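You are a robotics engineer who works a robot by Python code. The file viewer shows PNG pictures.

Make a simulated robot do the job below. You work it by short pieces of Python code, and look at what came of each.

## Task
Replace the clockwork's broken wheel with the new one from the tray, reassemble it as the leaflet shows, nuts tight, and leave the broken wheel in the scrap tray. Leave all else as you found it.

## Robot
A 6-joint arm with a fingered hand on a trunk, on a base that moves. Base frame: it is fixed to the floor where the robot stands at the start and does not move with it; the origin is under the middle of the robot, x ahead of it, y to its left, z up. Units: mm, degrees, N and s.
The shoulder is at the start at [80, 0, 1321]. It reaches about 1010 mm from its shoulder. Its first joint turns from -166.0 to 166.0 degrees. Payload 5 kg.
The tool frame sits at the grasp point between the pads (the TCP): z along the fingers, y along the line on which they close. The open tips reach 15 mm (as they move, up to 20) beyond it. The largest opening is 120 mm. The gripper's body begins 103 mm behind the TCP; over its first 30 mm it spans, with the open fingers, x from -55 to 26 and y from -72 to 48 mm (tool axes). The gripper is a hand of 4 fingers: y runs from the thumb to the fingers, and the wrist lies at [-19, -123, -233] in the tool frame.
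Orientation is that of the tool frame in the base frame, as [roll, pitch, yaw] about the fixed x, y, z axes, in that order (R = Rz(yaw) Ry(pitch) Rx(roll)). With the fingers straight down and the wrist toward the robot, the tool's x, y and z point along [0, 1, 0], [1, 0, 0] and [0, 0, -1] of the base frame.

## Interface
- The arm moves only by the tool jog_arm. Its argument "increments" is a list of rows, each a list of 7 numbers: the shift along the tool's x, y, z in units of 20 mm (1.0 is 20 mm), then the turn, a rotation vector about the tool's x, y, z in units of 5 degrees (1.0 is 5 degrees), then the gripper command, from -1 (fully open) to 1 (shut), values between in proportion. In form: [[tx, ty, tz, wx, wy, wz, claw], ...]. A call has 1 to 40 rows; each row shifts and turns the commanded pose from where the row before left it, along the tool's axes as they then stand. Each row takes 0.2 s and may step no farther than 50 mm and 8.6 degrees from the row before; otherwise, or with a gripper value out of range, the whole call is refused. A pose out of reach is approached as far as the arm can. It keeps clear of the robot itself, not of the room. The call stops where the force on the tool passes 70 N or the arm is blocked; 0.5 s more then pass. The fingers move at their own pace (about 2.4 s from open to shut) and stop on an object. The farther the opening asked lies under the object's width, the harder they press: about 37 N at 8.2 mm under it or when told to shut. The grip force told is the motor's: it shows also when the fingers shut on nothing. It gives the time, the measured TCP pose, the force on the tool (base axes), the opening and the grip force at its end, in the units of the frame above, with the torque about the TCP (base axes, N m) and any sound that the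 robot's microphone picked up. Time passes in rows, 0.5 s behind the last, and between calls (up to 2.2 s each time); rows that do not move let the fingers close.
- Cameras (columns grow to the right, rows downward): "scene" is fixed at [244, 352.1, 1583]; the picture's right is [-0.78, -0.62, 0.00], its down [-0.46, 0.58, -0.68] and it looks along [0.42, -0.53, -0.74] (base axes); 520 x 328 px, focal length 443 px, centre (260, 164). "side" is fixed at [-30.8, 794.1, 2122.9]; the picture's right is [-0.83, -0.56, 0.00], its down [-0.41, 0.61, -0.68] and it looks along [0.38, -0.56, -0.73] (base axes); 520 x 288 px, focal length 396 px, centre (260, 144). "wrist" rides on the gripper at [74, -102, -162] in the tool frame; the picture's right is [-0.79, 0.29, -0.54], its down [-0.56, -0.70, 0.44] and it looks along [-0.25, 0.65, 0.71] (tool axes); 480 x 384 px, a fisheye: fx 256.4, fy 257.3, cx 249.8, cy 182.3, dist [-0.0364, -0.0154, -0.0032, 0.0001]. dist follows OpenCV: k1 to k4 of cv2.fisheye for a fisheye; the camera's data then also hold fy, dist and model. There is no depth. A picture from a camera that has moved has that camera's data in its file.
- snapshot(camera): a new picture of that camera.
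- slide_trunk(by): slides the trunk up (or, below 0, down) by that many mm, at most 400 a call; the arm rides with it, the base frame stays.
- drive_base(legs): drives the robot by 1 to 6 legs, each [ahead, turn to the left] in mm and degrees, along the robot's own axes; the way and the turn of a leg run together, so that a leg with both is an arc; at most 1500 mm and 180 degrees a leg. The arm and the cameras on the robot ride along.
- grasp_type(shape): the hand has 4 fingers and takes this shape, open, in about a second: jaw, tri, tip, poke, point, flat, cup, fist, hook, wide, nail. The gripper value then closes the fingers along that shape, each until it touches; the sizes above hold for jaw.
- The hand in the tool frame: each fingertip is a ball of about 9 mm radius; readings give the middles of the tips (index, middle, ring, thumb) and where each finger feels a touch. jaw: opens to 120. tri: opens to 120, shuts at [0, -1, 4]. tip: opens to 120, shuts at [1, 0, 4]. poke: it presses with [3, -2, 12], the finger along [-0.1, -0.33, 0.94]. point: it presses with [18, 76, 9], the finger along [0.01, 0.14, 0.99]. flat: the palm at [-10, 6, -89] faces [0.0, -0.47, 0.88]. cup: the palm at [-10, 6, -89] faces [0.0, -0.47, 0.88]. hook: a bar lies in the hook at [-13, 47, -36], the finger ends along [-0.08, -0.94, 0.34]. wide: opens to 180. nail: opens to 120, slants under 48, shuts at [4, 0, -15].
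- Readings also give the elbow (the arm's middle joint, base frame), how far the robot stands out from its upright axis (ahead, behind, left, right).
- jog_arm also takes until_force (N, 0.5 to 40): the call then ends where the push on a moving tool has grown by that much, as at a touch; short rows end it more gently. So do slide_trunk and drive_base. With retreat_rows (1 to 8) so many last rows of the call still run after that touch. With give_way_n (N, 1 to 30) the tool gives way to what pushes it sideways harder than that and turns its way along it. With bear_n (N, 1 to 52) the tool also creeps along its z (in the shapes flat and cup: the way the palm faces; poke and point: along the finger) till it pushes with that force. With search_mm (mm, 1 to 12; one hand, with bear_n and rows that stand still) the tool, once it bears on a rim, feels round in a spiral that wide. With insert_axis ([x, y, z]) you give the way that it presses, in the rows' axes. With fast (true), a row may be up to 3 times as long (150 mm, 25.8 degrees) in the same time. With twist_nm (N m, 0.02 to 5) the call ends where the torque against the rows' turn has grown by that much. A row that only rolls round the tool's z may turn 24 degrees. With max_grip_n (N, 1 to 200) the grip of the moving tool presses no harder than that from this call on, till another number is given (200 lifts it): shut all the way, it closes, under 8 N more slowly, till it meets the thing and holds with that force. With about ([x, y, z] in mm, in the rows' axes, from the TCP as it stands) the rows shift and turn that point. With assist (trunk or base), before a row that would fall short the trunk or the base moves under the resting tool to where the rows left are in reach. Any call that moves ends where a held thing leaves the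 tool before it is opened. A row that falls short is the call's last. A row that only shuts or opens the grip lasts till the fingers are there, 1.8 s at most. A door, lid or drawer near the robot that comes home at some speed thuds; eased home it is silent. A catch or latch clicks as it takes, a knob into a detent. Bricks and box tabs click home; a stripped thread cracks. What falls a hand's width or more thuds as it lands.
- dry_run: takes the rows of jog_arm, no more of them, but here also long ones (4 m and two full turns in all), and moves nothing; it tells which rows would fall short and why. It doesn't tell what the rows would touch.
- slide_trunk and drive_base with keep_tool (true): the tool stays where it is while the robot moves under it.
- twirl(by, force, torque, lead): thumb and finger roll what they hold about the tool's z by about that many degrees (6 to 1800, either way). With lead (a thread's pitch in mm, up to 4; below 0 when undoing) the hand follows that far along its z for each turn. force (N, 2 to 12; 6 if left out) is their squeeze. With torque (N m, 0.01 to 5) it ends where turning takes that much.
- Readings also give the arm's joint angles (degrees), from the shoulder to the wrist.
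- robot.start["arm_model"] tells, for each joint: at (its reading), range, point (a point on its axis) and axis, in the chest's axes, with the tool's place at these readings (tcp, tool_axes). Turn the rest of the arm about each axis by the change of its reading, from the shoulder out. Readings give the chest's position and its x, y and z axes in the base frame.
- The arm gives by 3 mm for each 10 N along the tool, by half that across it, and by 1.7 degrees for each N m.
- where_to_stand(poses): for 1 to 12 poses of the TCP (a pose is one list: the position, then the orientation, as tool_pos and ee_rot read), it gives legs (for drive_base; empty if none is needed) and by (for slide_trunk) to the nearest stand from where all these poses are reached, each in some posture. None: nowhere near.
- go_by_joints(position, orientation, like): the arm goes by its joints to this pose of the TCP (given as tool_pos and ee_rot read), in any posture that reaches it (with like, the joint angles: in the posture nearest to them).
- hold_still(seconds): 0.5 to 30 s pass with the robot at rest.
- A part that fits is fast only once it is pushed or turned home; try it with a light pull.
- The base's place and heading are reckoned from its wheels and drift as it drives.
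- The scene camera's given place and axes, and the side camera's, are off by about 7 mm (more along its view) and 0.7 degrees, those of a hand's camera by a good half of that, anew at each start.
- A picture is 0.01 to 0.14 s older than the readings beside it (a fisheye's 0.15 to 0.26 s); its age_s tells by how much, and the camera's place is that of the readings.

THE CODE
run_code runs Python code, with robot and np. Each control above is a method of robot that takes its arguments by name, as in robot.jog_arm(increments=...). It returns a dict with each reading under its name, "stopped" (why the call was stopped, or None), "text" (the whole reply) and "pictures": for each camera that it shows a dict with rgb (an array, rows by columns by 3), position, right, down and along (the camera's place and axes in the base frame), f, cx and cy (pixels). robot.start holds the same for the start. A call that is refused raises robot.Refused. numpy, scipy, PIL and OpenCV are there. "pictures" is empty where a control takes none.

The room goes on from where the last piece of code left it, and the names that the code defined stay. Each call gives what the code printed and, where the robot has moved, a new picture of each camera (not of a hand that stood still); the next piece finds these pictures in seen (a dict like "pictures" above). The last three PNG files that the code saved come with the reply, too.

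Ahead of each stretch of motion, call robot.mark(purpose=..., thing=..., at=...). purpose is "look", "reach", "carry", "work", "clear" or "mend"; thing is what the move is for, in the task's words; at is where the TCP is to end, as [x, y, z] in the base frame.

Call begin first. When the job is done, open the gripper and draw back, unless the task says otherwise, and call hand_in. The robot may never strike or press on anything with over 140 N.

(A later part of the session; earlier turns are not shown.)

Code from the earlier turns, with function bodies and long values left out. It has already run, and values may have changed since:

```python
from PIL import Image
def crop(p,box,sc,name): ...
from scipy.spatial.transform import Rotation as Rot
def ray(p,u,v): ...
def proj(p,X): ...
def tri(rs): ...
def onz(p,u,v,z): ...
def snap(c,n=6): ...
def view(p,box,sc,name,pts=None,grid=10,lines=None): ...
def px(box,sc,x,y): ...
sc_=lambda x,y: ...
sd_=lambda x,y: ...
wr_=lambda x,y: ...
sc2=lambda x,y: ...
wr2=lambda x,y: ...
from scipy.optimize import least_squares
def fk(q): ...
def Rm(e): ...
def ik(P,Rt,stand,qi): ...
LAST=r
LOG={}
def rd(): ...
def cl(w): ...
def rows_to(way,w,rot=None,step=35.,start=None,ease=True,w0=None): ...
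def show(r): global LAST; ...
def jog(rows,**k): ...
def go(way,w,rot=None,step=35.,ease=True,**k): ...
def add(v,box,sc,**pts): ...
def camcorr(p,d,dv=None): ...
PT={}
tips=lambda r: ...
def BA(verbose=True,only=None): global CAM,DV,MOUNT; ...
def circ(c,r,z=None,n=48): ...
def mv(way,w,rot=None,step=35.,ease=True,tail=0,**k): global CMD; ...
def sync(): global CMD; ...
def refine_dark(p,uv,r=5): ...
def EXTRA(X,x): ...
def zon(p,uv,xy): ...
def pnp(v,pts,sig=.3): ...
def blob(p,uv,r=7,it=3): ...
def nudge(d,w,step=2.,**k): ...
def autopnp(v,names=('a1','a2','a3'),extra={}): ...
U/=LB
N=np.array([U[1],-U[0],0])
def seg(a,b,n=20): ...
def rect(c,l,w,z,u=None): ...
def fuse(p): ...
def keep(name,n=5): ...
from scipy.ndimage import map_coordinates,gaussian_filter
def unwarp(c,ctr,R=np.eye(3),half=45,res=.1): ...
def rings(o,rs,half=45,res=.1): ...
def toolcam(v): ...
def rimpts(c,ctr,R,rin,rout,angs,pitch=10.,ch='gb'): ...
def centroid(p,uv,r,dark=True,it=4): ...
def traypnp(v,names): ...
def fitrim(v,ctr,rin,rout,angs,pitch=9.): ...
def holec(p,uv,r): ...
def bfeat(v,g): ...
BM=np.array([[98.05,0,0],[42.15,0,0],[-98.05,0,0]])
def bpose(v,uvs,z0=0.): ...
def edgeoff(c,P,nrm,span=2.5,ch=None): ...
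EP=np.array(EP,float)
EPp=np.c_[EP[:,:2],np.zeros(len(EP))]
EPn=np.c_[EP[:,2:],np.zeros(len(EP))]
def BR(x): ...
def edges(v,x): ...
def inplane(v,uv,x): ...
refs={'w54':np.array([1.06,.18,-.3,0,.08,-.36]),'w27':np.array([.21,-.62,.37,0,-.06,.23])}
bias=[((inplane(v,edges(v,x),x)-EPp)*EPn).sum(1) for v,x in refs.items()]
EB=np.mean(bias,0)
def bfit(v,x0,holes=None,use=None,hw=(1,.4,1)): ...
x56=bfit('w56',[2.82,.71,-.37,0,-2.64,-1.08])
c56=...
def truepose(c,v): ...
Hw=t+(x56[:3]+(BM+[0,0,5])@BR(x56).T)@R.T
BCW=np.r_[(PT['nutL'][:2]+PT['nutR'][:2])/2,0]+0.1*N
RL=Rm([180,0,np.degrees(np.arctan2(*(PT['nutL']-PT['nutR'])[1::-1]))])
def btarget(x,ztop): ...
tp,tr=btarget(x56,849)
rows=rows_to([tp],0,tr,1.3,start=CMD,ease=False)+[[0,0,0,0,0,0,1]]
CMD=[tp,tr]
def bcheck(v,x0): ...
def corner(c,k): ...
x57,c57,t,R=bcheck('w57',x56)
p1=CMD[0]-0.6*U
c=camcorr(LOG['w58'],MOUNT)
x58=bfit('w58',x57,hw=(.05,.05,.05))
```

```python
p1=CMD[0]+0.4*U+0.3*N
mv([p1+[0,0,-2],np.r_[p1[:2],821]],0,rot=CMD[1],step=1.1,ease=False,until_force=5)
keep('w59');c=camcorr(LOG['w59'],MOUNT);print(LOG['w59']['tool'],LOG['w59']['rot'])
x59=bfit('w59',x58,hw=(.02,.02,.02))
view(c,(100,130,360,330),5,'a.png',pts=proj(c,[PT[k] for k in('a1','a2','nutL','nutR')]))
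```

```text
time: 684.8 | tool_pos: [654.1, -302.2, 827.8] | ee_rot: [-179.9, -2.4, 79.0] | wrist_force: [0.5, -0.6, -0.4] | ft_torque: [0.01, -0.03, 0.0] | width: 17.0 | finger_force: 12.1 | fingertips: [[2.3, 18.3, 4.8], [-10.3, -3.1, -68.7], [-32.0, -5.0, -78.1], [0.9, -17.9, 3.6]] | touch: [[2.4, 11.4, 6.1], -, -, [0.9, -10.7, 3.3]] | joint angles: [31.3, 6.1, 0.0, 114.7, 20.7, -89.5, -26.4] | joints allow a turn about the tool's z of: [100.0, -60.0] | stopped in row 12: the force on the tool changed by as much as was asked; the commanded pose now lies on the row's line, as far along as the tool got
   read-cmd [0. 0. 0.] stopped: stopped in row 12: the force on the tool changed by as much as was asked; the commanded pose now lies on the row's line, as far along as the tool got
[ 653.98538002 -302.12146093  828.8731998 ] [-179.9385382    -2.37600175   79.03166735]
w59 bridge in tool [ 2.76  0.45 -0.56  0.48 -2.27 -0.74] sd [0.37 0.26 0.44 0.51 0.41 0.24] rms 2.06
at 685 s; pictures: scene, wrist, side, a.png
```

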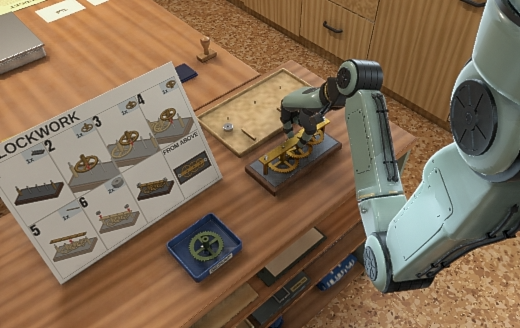

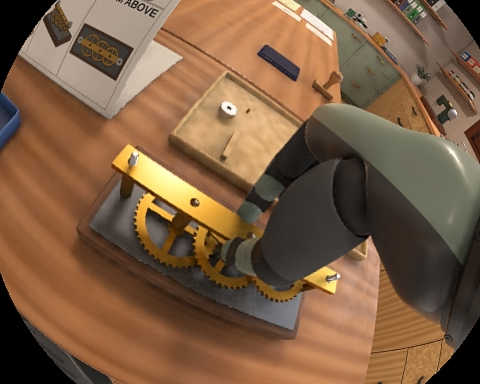

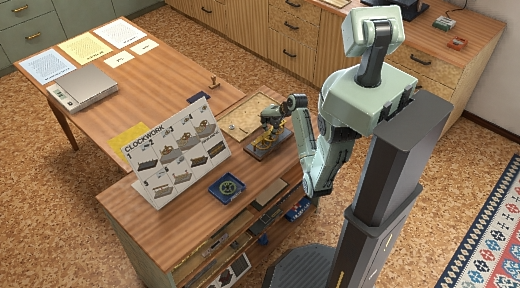

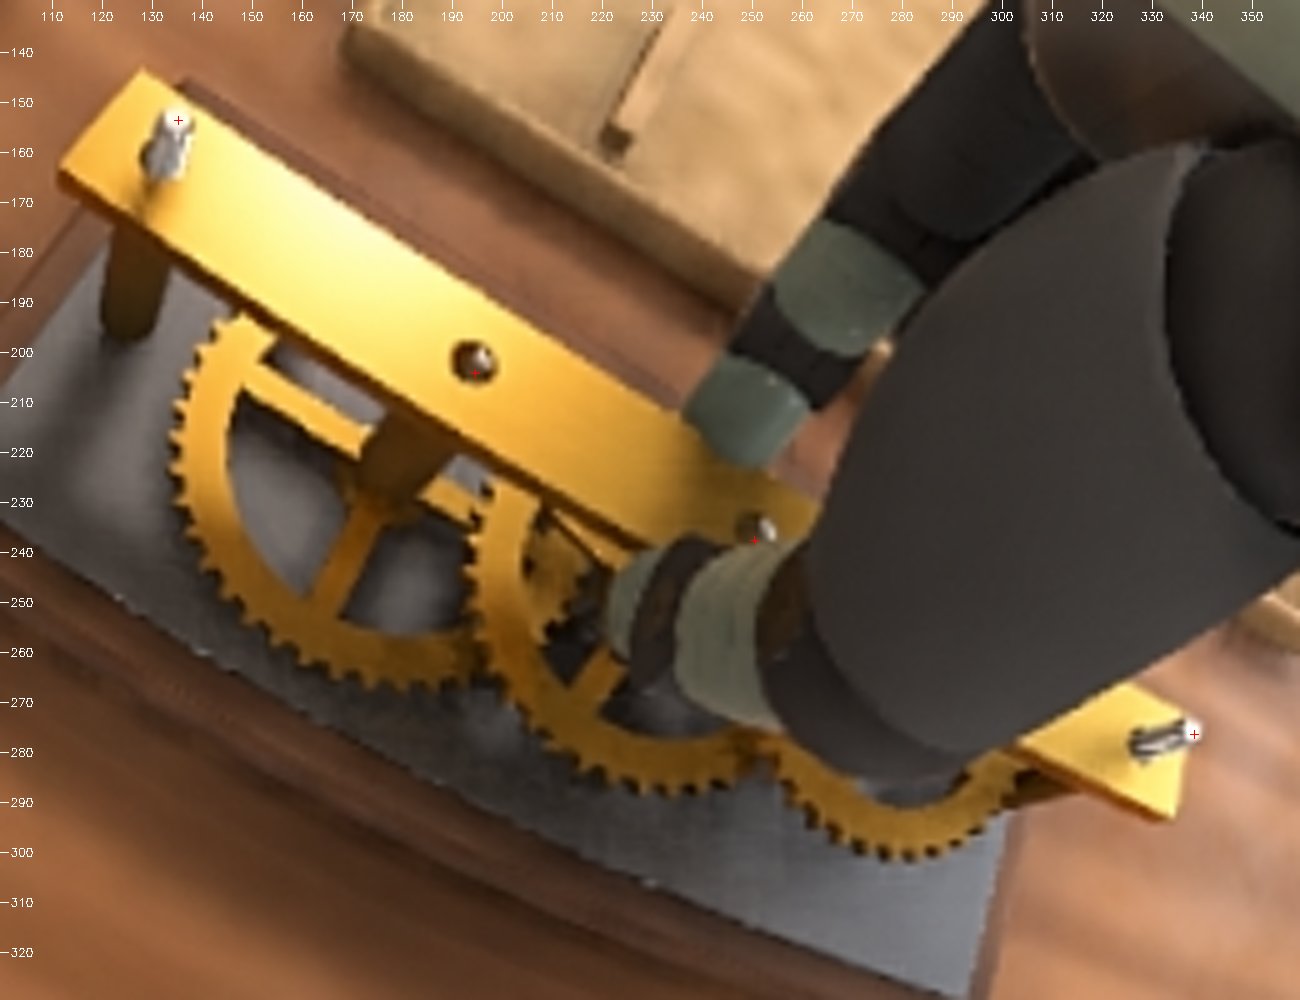

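```python
robot.mark(purpose="clear",thing="clockwork's bridge",at=[654,-302,856])
jog([[0,0,0,0,0,0,cl(35)]])
keep('w60');c=camcorr(LOG['w60'],MOUNT);view(c,(100,130,360,330),5,'a.png',pts=proj(c,[PT[k] for k in('a1','a2','nutL','nutR')]))
CMD=[np.array([653.7,-302.4,828.3]),np.array([180.05,-2.4,78.95])]
robot.mark(purpose="reach",thing="right nut",at=[774.4,-515.7,771.5])
mv([[653.7,-302.4,854],[675,-325,868],[725,-420,852],[765,-498,815],[774.4,-515.7,800],[774.4,-515.7,790]],36,step=28,tail=1)
keep('w61');c=camcorr(LOG['w61'],MOUNT);print(LOG['w61']['tool'],LOG['w61']['rot'])
view(c,(180,190,280,290),10,'b.png',lines=[proj(c,circ(PT['nutRt'],12.4))],pts=proj(c,tips(LAST)[[0,3]]))
```

```text
time: 686.5 | tool_pos: [654.1, -302.2, 827.4] | ee_rot: [-179.9, -2.4, 79.1] | wrist_force: [-0.3, 0.1, -0.2] | mean force: [-0.23, 0.13, 0.31] | ft_torque: [-0.01, -0.01, -0.04] | width: 34.4 | finger_force: 0.0 | fingertips: [[-0.7, 26.4, 4.8], [-10.5, -3.8, -58.3], [-32.2, -7.3, -65.2], [-0.2, -28.0, 3.6]] | joint angles: [31.3, 6.1, 0.0, 114.6, 20.7, -89.4, -26.4] | joints allow a turn about the tool's z of: [100.0, -60.0]
time: 689.6 | tool_pos: [773.2, -513.5, 791.7] | ee_rot: [-180.0, -0.3, 79.7] | wrist_force: [0.8, 0.5, 0.0] | ft_torque: [-0.02, -0.01, 0.0] | width: 34.4 | finger_force: 0.1 | fingertips: [[-0.7, 26.4, 4.8], [-11.1, -3.7, -55.4], [-32.2, -7.3, -65.2], [-0.2, -28.0, 3.6]] | joint angles: [37.2, 38.6, 0.0, 57.6, 24.5, -68.1, -42.8] | joints allow a turn about the tool's z of: [110.0, -30.0]
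   read-cmd [-1.2  2.2  1.7] stopped: None
[ 773.24122362 -513.80710271  792.45471906] [179.95423001  -0.31767807  79.69491779]
at 690 s; pictures: scene, wrist, side, a.png, b.png
```

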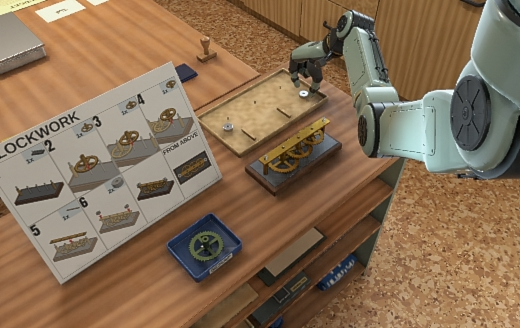

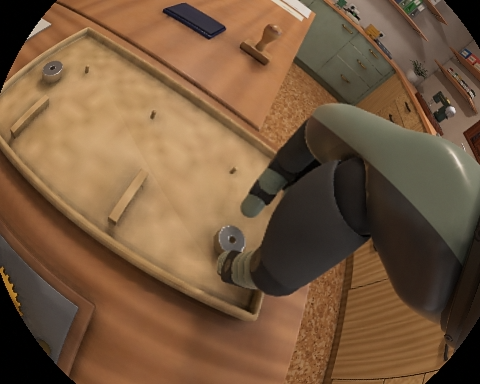

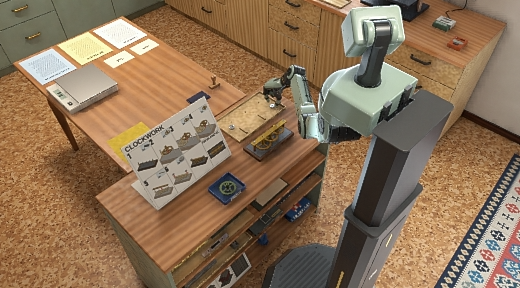

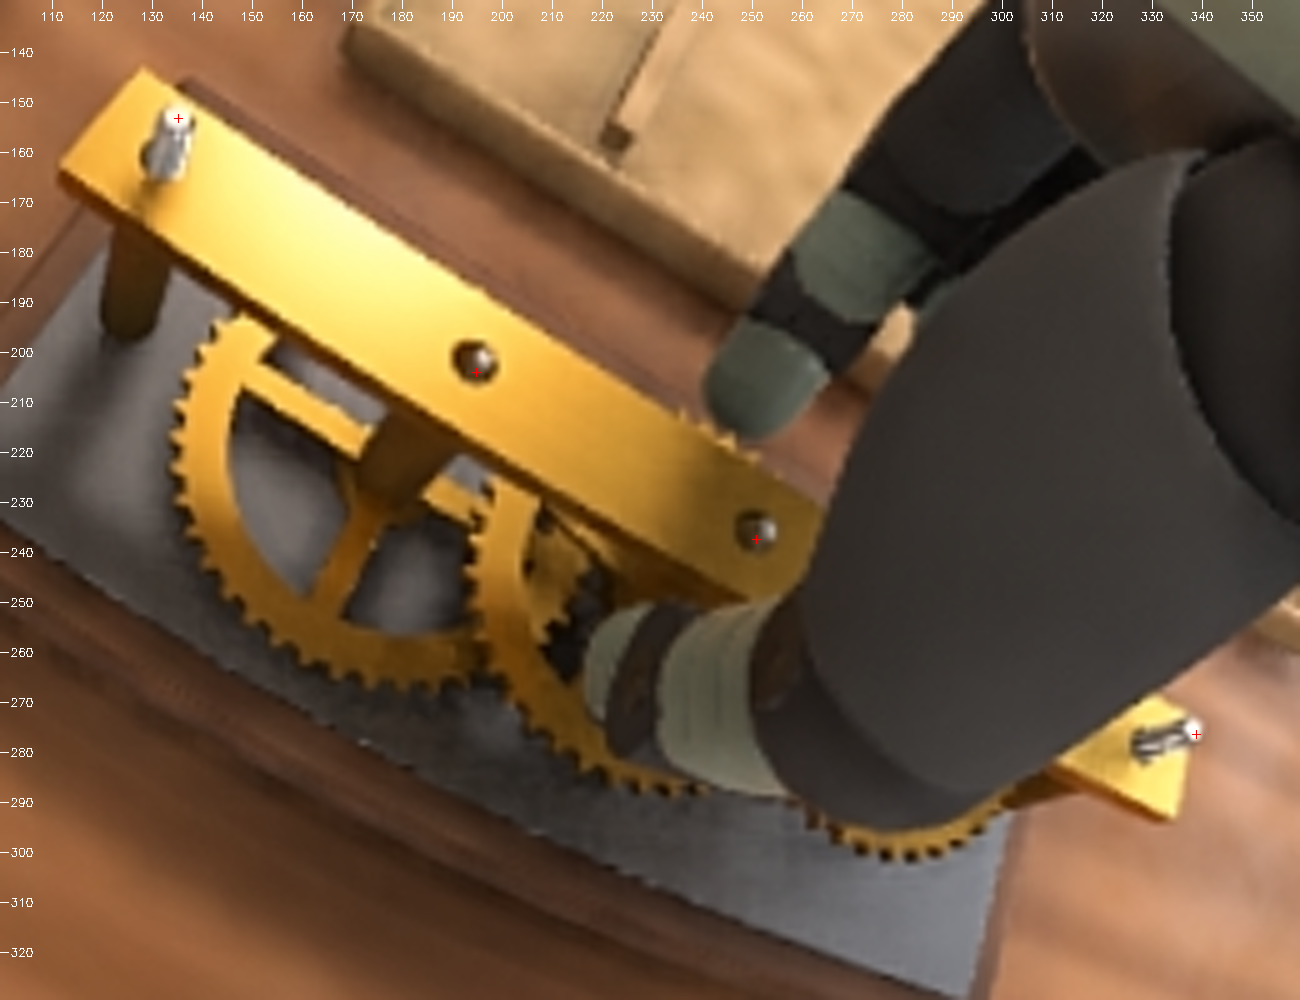

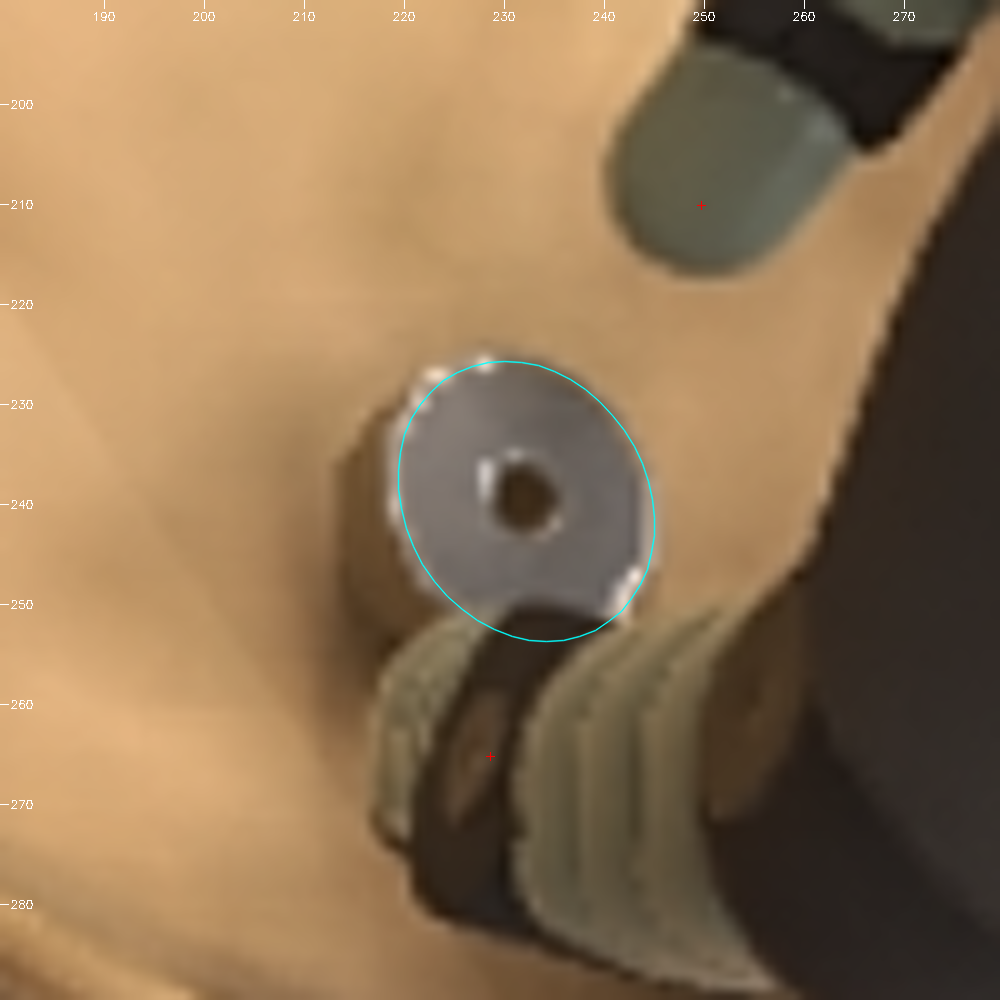

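```python
CMD=[np.array([773.4,-514.6,791.3]),np.array([180,-0.2,79.8])]
mv([774.3,-515.6,777],34,step=3.5,ease=False)
mv([774.3,-515.6,768],34,step=.9,ease=False,until_force=1.8)
keep('w62');c=camcorr(LOG['w62'],MOUNT);print(LOG['w62']['tool'],LOG['w62']['rot'])
view(c,(200,195,280,275),12,'b.png',lines=[proj(c,circ(PT['nutRt'],12.4))],pts=proj(c,tips(LAST)[[0,3]]))
```

```text
time: 690.9 | tool_pos: [773.6, -516.3, 776.0] | ee_rot: [-180.0, -0.3, 80.3] | wrist_force: [-0.6, -0.9, 0.3] | ft_torque: [-0.01, -0.02, 0.0] | width: 33.1 | finger_force: 0.0 | fingertips: [[0.7, 25.1, 5.1], [-11.1, -3.7, -55.4], [-32.2, -7.3, -65.2], [0.1, -26.5, 3.4]] | joint angles: [37.3, 39.3, 0.0, 53.4, 25.4, -65.2, -45.0] | joints allow a turn about the tool's z of: [110.0, -20.0]
   read-cmd [-0.7 -0.7 -1. ] stopped: None
time: 692.6 | tool_pos: [773.8, -515.3, 772.9] | ee_rot: [-180.0, -0.3, 80.2] | wrist_force: [0.0, 0.6, 0.4] | ft_torque: [0.02, -0.03, -0.02] | width: 33.2 | finger_force: 0.0 | fingertips: [[0.7, 25.1, 5.1], [-11.1, -3.7, -55.4], [-32.2, -7.3, -65.2], [0.1, -26.5, 3.4]] | touch: [[4.6, 28.9, 15.5], -, -, -] | joint angles: [37.3, 39.3, 0.0, 53.0, 25.6, -64.7, -45.3] | joints allow a turn about the tool's z of: [110.0, -20.0] | stopped in row 6: the force on the tool changed by as much as was asked; the commanded pose now lies on the row's line, as far along as the tool got
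   read-cmd [0. 0. 0.] stopped: stopped in row 6: the force on the tool changed by as much as was asked; the commanded pose now lies on the row's line, as far along as the tool got
[ 773.46941054 -516.3213192   772.54951534] [179.96888862  -0.26220553  80.23080738]
at 693 s; pictures: scene, wrist, side, b.png
```

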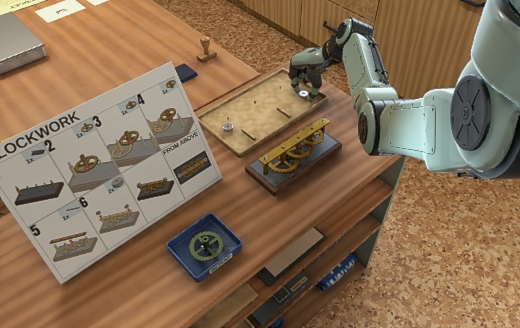

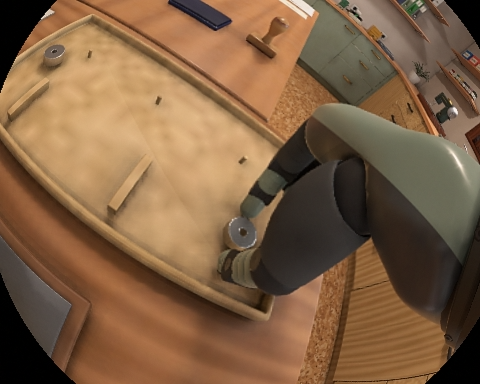

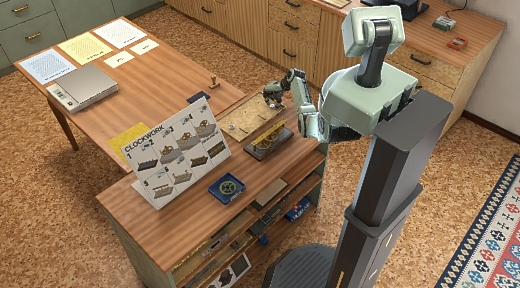

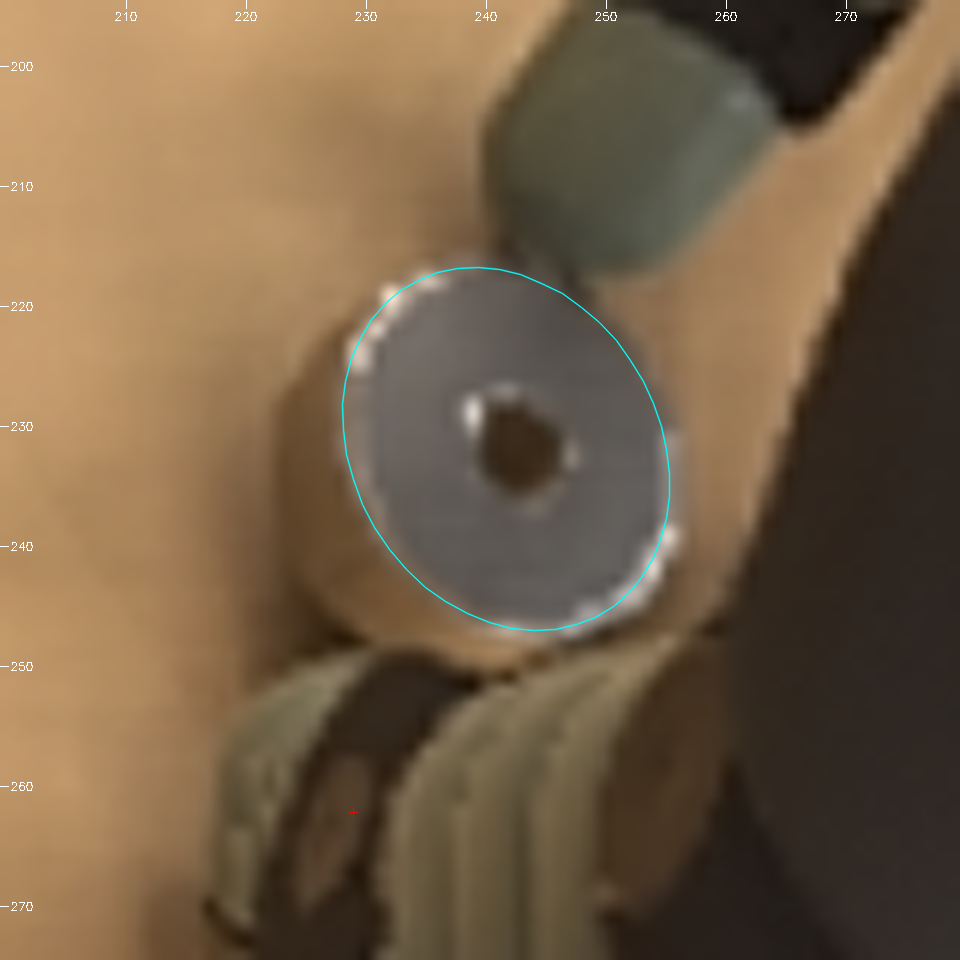

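```python
robot.mark(purpose="work",thing="right nut",at=[773.8,-515.8,772.5])
jog([[0,0,0,0,0,0,1]]*2,max_grip_n=7)
keep('w63')
CMD=[np.array([773.9,-515.9,772.4]),np.array([180,-0.15,80.1])]
if LAST['finger_force']>5 and abs(LAST['fingertips'][0][1]-LAST['fingertips'][3][1])>33:
    robot.mark(purpose="carry",thing="right nut",at=[637,-397.3,848])
    mv([[773.9,-515.9,792],[760,-504,822],[700,-452,860],[648,-407,874],[637,-397.3,870],[637,-397.3,862]],0,step=24,tail=1)
    keep('w64');c=autopnp('w64');print(LOG['w64']['tool'],LOG['w64']['rot'])
    view(c,(200,195,280,275),12,'b.png',lines=[proj(c,circ(PT['nutR'],3,z)) for z in(828.3,841)])
    a=[unwarp(toolcam(v),[0,0,.3],half=20,res=.05) for v in('w62','w63','w64')]
    Image.fromarray(np.concatenate([rings(x,[3.2,12.4],20,.05)[100:700,100:700] for x in a],1)).save('a.png')
```

```text
time: 693.9 | tool_pos: [773.4, -515.3, 771.1] | ee_rot: [-180.0, -0.3, 80.2] | wrist_force: [-0.7, 0.8, -0.6] | mean force: [0.13, 0.04, 0.63] | ft_torque: [-0.01, -0.04, 0.0] | width: 22.8 | finger_force: 7.1 | fingertips: [[1.1, 19.1, 5.3], [-11.1, -3.4, -60.4], [-33.6, -7.7, -70.3], [0.5, -19.7, 3.1]] | touch: [[0.5, 13.4, 6.4], -, -, [2.2, -12.6, 2.6]] | joint angles: [37.3, 39.1, 0.0, 53.3, 25.5, -64.9, -45.2] | joints allow a turn about the tool's z of: [110.0, -20.0]
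time: 696.8 | tool_pos: [637.1, -398.6, 862.9] | ee_rot: [180.0, 0.4, 80.2] | wrist_force: [0.3, 0.7, 0.6] | ft_torque: [0.01, 0.02, 0.02] | width: 20.0 | finger_force: 7.0 | fingertips: [[1.1, 19.1, 5.3], [-10.7, -3.3, -69.9], [-33.0, -6.0, -77.2], [1.0, -20.0, 2.7]] | touch: [[0.1, 12.9, 5.4], -, -, [1.9, -12.3, 3.0]] | joint angles: [40.6, 15.5, 0.0, 108.4, 24.2, -94.5, -35.1] | joints allow a turn about the tool's z of: [110.0, -50.0]
   read-cmd [ 0.1 -1.3  0.9] stopped: None
pnp w64 dv [ 0.42 -0.62  0.11 -0.04 -0.01  0.02] true [ 637.7 -399.   863. ] res [[-0.1, 0.1], [0.1, 0.1], [0.1, -0.2]]
[ 637.31386522 -398.33691996  862.8674925 ] [179.99696976   0.37257934  80.17298158]
at 697 s; pictures: scene, wrist, side, b.png, a.png
```

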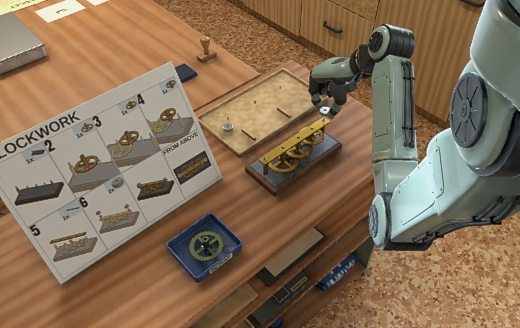

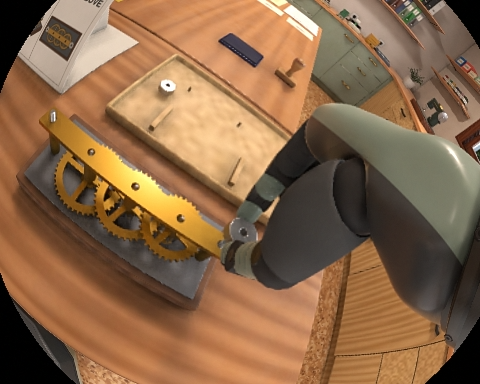

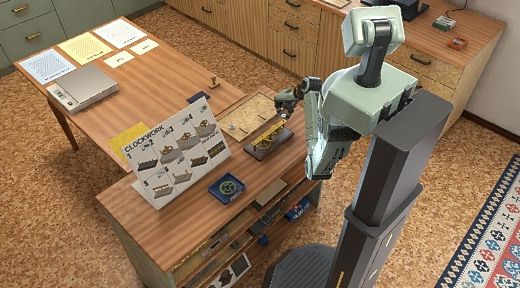

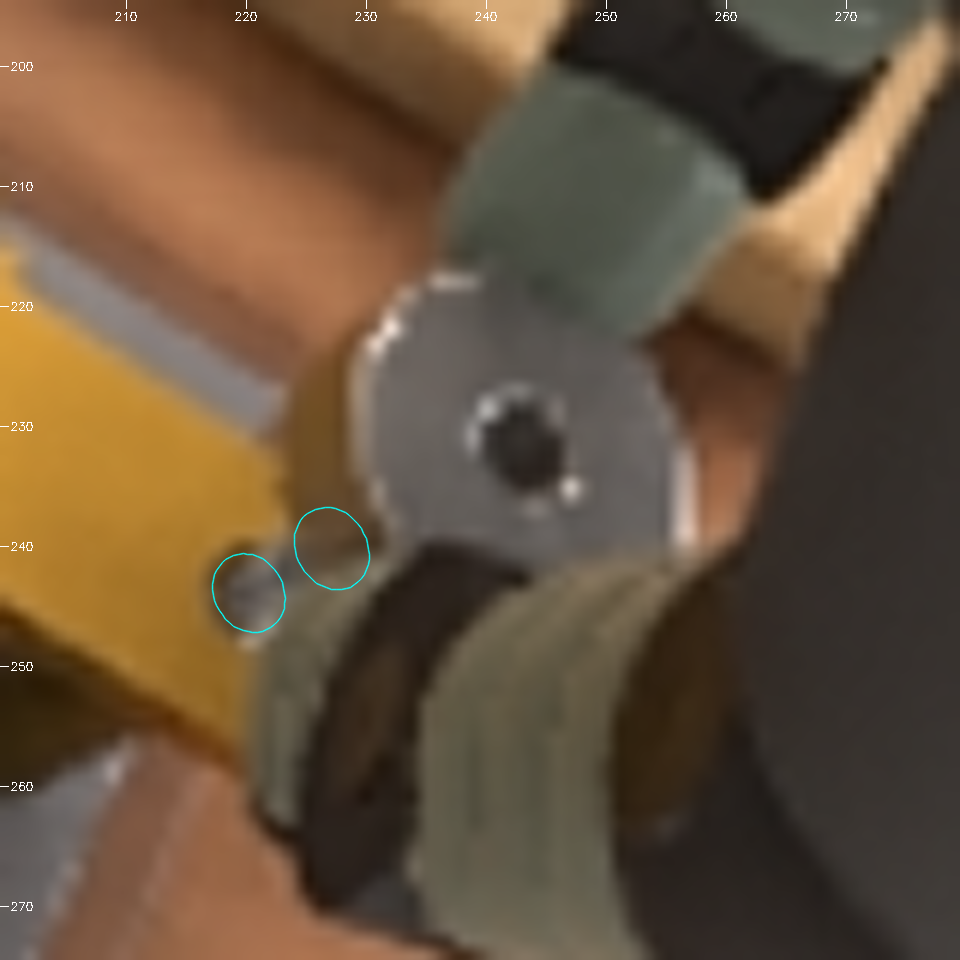

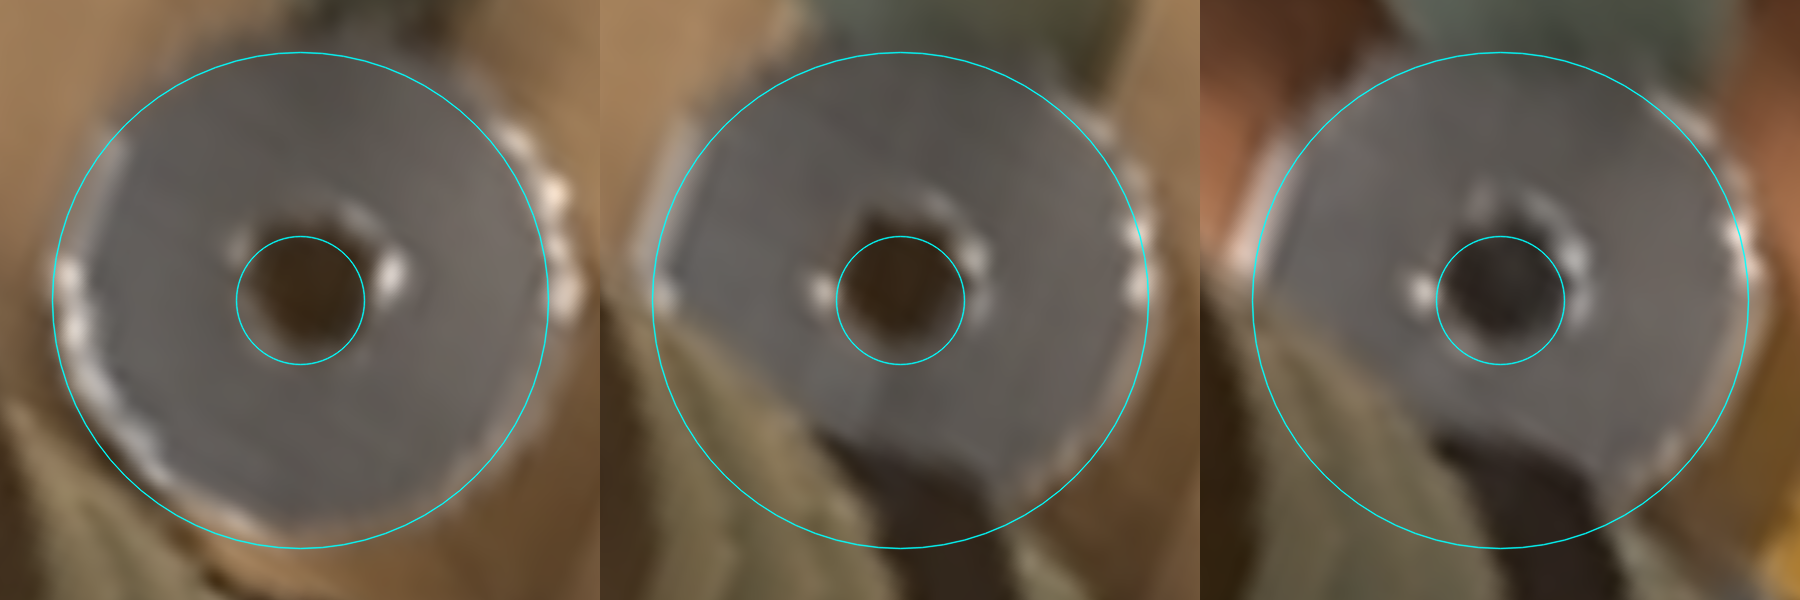

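```python
CMD=[np.array([637.35,-398.2,862.7]),np.array([180,0.2,80.1])]
mv([636.3,-397.1,857.8],0,step=1.3,ease=False,tail=1,until_force=2)
keep('w65');c=autopnp('w65');print(LOG['w65']['tool'],LOG['w65']['rot'])
view(c,(200,195,280,275),12,'b.png',lines=[proj(c,circ(PT['nutR'],3,z)) for z in(828.3,841)])
```

```text
time: 698.0 | tool_pos: [635.4, -396.6, 857.2] | ee_rot: [179.8, 0.0, 80.2] | wrist_force: [0.9, 0.0, 0.3] | ft_torque: [0.05, -0.01, -0.01] | width: 20.0 | finger_force: 7.1 | fingertips: [[1.1, 19.1, 5.3], [-10.7, -3.3, -69.9], [-33.0, -6.0, -77.2], [1.0, -20.0, 2.7]] | touch: [[0.1, 12.2, 4.8], -, -, [2.4, -12.1, 2.5]] | joint angles: [41.0, 14.9, 0.0, 108.1, 24.8, -93.8, -35.4] | joints allow a turn about the tool's z of: [110.0, -50.0]
   read-cmd [-0.9  0.5 -0.6] stopped: None
pnp w65 dv [ 0.33 -0.96  0.14 -0.03 -0.01 -0.  ] true [ 636.2 -398.1  857.9] res [[-0.0, 0.1], [0.1, 0.0], [0.1, -0.1]]
[ 635.88428541 -397.1146382   857.75084564] [ 1.79784345e+02 -3.25317229e-02  8.02104190e+01]
at 698 s; pictures: scene, wrist, side, b.png
```

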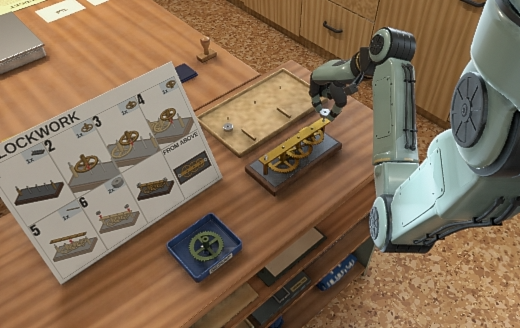

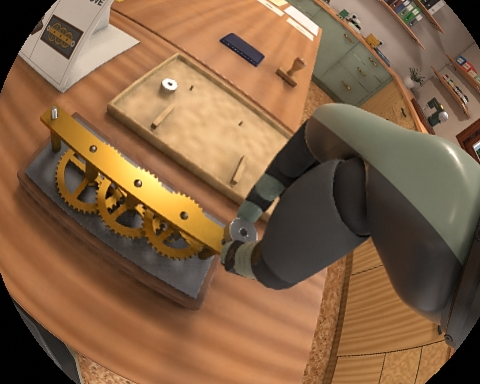

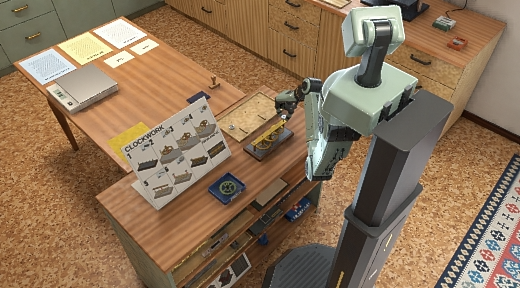

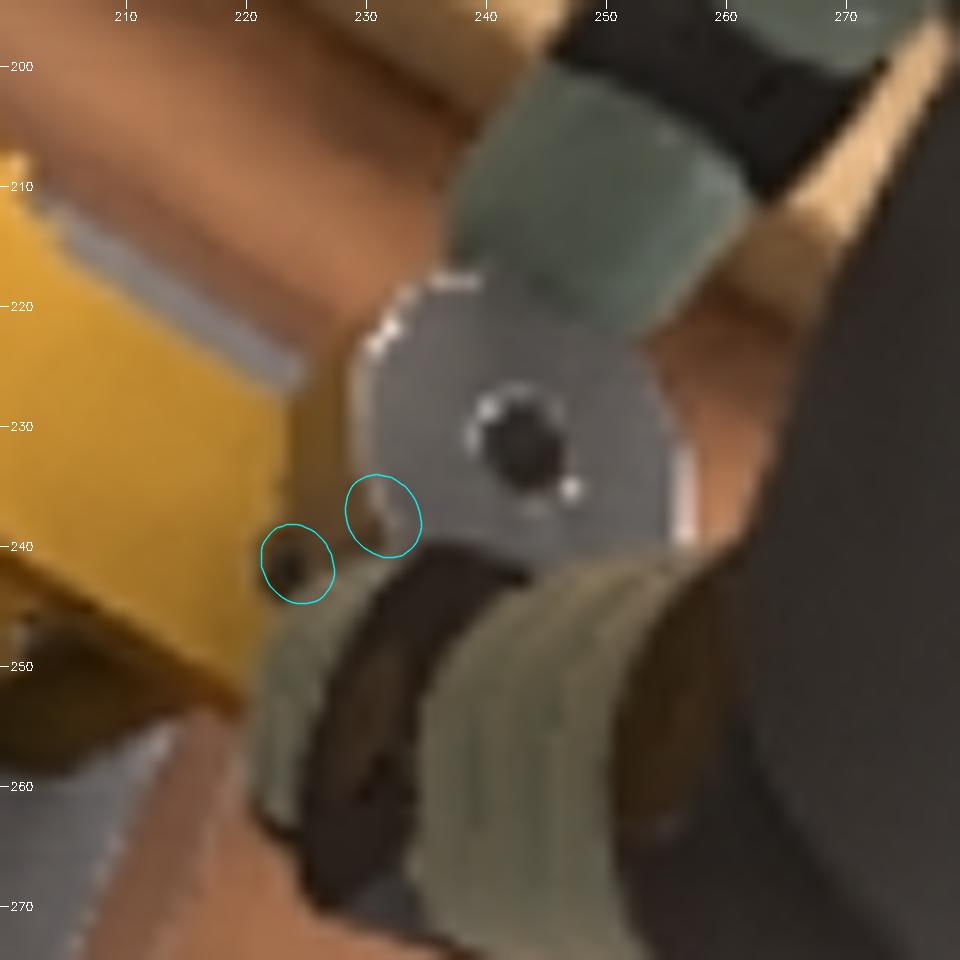

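```python
mv([[636.4,-396.7,857.2],[636.4,-396.7,843]],0,step=.9,ease=False,until_force=2.5)
keep('w66');c=autopnp('w66');print(LOG['w66']['tool'],LOG['w66']['rot'])
view(c,(200,195,280,275),12,'b.png',lines=[proj(c,circ(PT['nutR'],r,847.4)) for r in(3.2,12.4)])
```

```text
time: 700.0 | tool_pos: [637.5, -395.7, 852.9] | ee_rot: [179.7, 0.1, 80.2] | wrist_force: [0.5, -0.4, 0.2] | ft_torque: [-0.02, 0.01, -0.02] | width: 20.0 | finger_force: 7.0 | fingertips: [[1.1, 19.1, 5.3], [-10.7, -3.3, -69.9], [-33.0, -6.0, -77.2], [1.0, -20.0, 2.7]] | touch: [[0.1, 13.0, 5.1], -, -, [1.7, -11.3, 4.0]] | joint angles: [40.8, 14.5, 0.0, 107.8, 24.7, -93.0, -35.6] | joints allow a turn about the tool's z of: [110.0, -50.0] | stopped in row 7: the force on the tool changed by as much as was asked; the commanded pose now lies on the row's line, as far along as the tool got
   read-cmd [0. 0. 0.] stopped: stopped in row 7: the force on the tool changed by as much as was asked; the commanded pose now lies on the row's line, as far along as the tool got
pnp w66 dv [-0.32 -0.72 -0.14 -0.04  0.01  0.04] true [ 636.7 -397.   852.5] res [[-0.0, -0.0], [0.1, 0.2], [0.1, -0.1]]
[ 637.05626563 -396.26361096  852.59945361] [1.79663799e+02 3.57361328e-02 8.02009427e+01]
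at 700 s; pictures: scene, wrist, side, b.png
```

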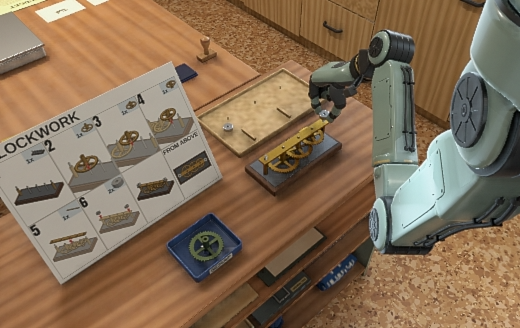

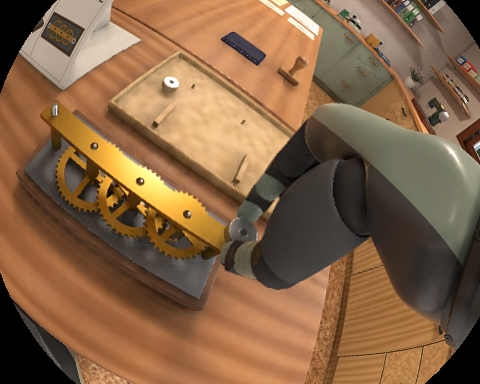

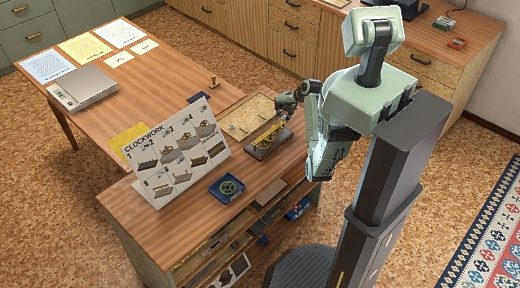

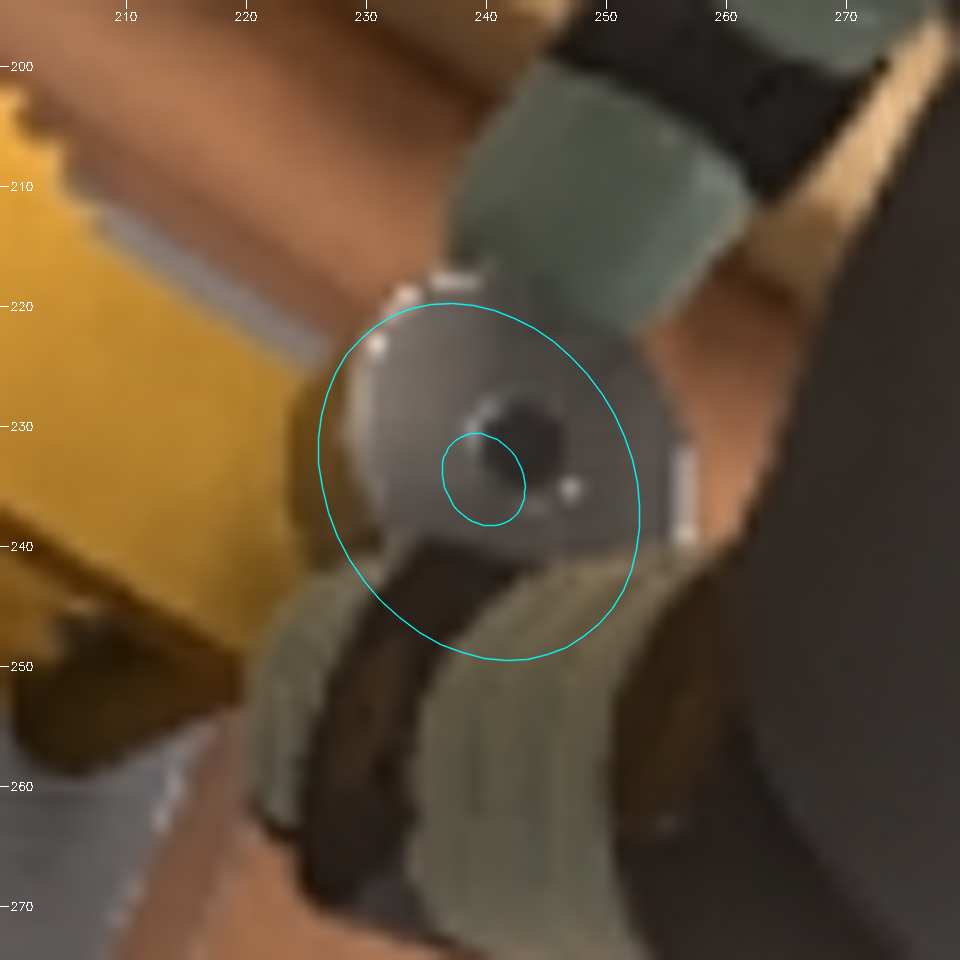

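```python
robot.mark(purpose="work",thing="right nut",at=[637,-397,843])
jog([[0,0,0,0,0,1.0,1]]*12,bear_n=3,about=[0.4,0.75,0])
keep('w67');c=autopnp('w67');print(LOG['w67']['tool'],LOG['w67']['rot'])
view(c,(200,195,280,275),12,'b.png',lines=[proj(c,circ(PT['nutR'],r,847.4)) for r in(3.2,12.4)])
```

```text
time: 702.9 | tool_pos: [636.8, -395.3, 845.1] | ee_rot: [179.7, -0.3, 19.9] | wrist_force: [2.7, -3.1, 2.6] | ft_torque: [-0.12, 0.0, 0.01] | width: 20.8 | finger_force: 7.2 | fingertips: [[1.4, 19.9, 4.8], [-10.7, -3.3, -69.9], [-33.3, -4.7, -77.7], [0.3, -18.6, 2.9]] | touch: [[-0.3, 14.2, 4.8], -, -, [0.7, -11.4, 2.3]] | joint angles: [24.6, 10.0, 0.0, 112.6, -19.1, -89.9, 27.5] | joints allow a turn about the tool's z of: [50.0, -110.0]
pnp w67 dv [-0.32 -1.56 -0.24 -0.04  0.01  0.09] true [ 636.6 -396.3  845.2] res [[0.2, -0.2], [0.2, 0.4], [-0.2, -0.3]]
[ 636.90509696 -394.71045438  845.41975217] [179.6909853   -0.30612494  19.90498992]
at 703 s; pictures: scene, wrist, side, b.png
```

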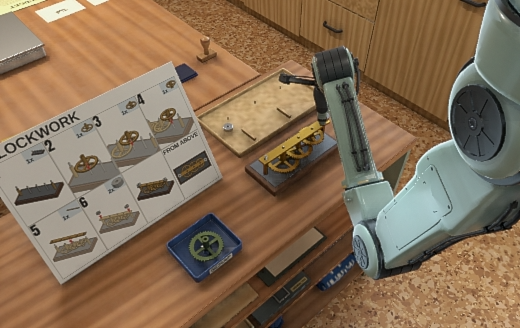

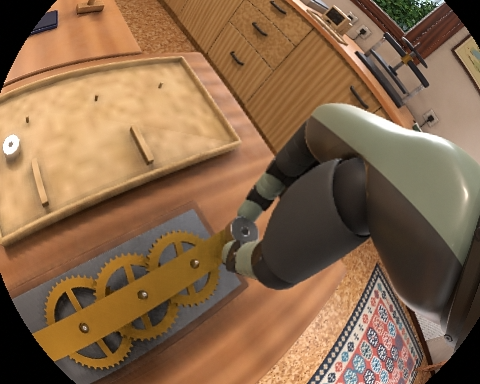

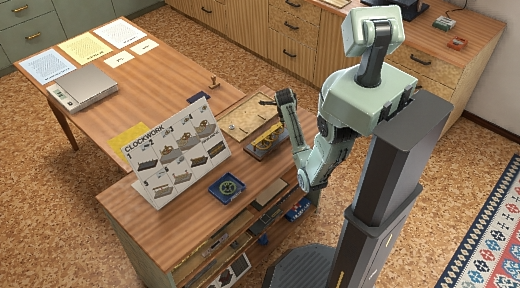

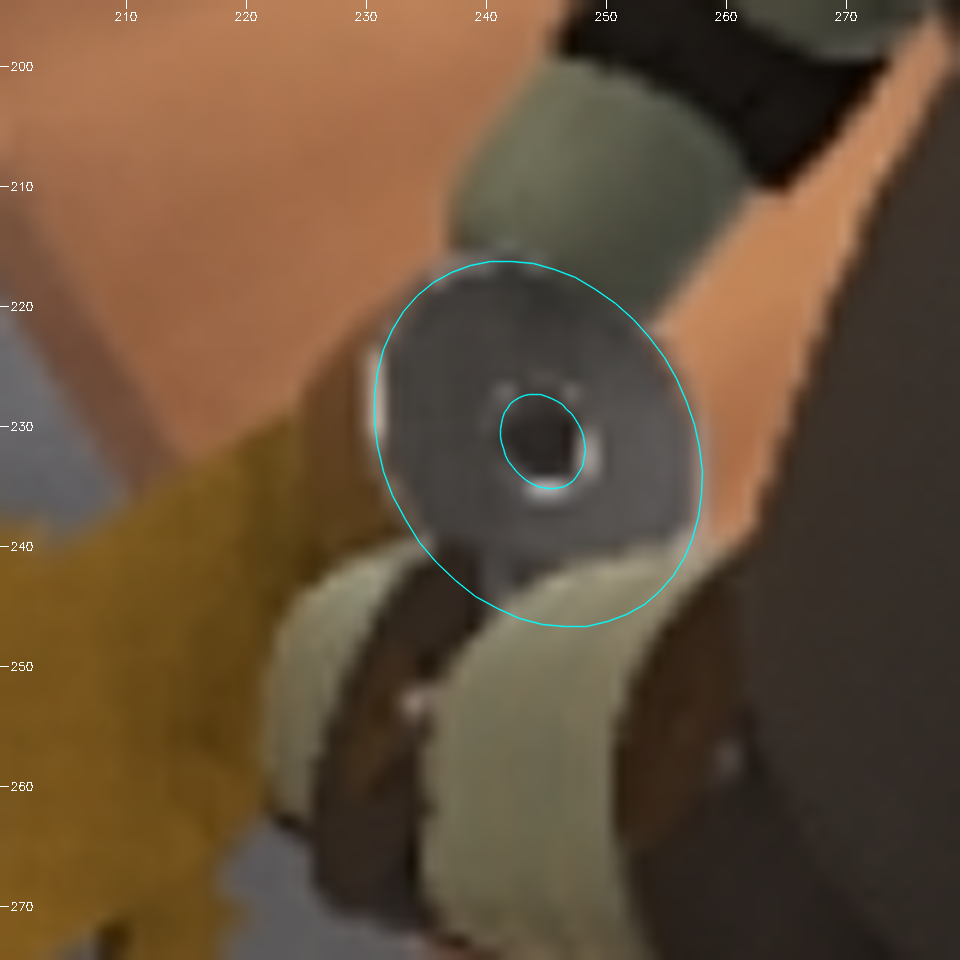

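```python
nudge([0.5,-0.9,0.2],0)
r=show(robot.twirl(by=1500,force=8,lead=0.6,torque=0.15))
keep('w68');c=autopnp('w68');print(LOG['w68']['tool'],LOG['w68']['rot'])
view(c,(200,195,280,275),12,'b.png',lines=[proj(c,circ(PT['nutR'],r,z)) for r,z in((12.4,847.4),(12.4,842.2))])
```

```text
time: 703.3 | tool_pos: [636.9, -395.4, 845.1] | ee_rot: [179.8, -0.1, 19.9] | wrist_force: [2.4, -3.4, 2.3] | ft_torque: [-0.08, -0.01, -0.02] | width: 20.7 | finger_force: 6.8 | fingertips: [[1.4, 19.9, 4.8], [-10.7, -3.3, -69.9], [-33.3, -4.7, -77.7], [0.3, -18.6, 2.9]] | touch: [[0.3, 14.3, 4.9], -, -, [0.8, -10.5, 2.9]] | joint angles: [24.6, 10.1, 0.0, 112.5, -19.1, -90.2, 27.4] | joints allow a turn about the tool's z of: [50.0, -110.0]
time: 795.6 | tool_pos: [651.0, -393.6, 843.1] | ee_rot: [179.2, -1.3, 31.9] | wrist_force: [0.8, 4.0, -0.4] | mean force: [1.61, 3.66, 0.07] | ft_torque: [0.0, 0.01, -0.01] | width: 0.0 | finger_force: 13.1 | fingertips: [[2.4, 5.3, 4.8], [-11.1, -4.3, -56.2], [-32.4, -8.1, -66.2], [2.0, -10.9, 5.0]] | touch: [-, -, -, [-4.2, -8.8, 4.3]] | joint angles: [27.1, 9.8, 0.0, 112.2, -10.3, -85.5, 16.3] | fingers rolled: 1257.0 | strokes: 30 | stopped: the grip shut on nothing
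pnp w68 dv [ 1.84 -0.55 -0.45 -0.04 -0.01  0.46] true [ 653.  -394.3  842.5] res [[0.3, 0.7], [0.0, -0.1], [-0.6, -1.6]]
[ 651.11068834 -393.73821328  842.92274494] [179.23220292  -1.26200679  31.91363938]
at 796 s; pictures: scene, wrist, side, b.png
```

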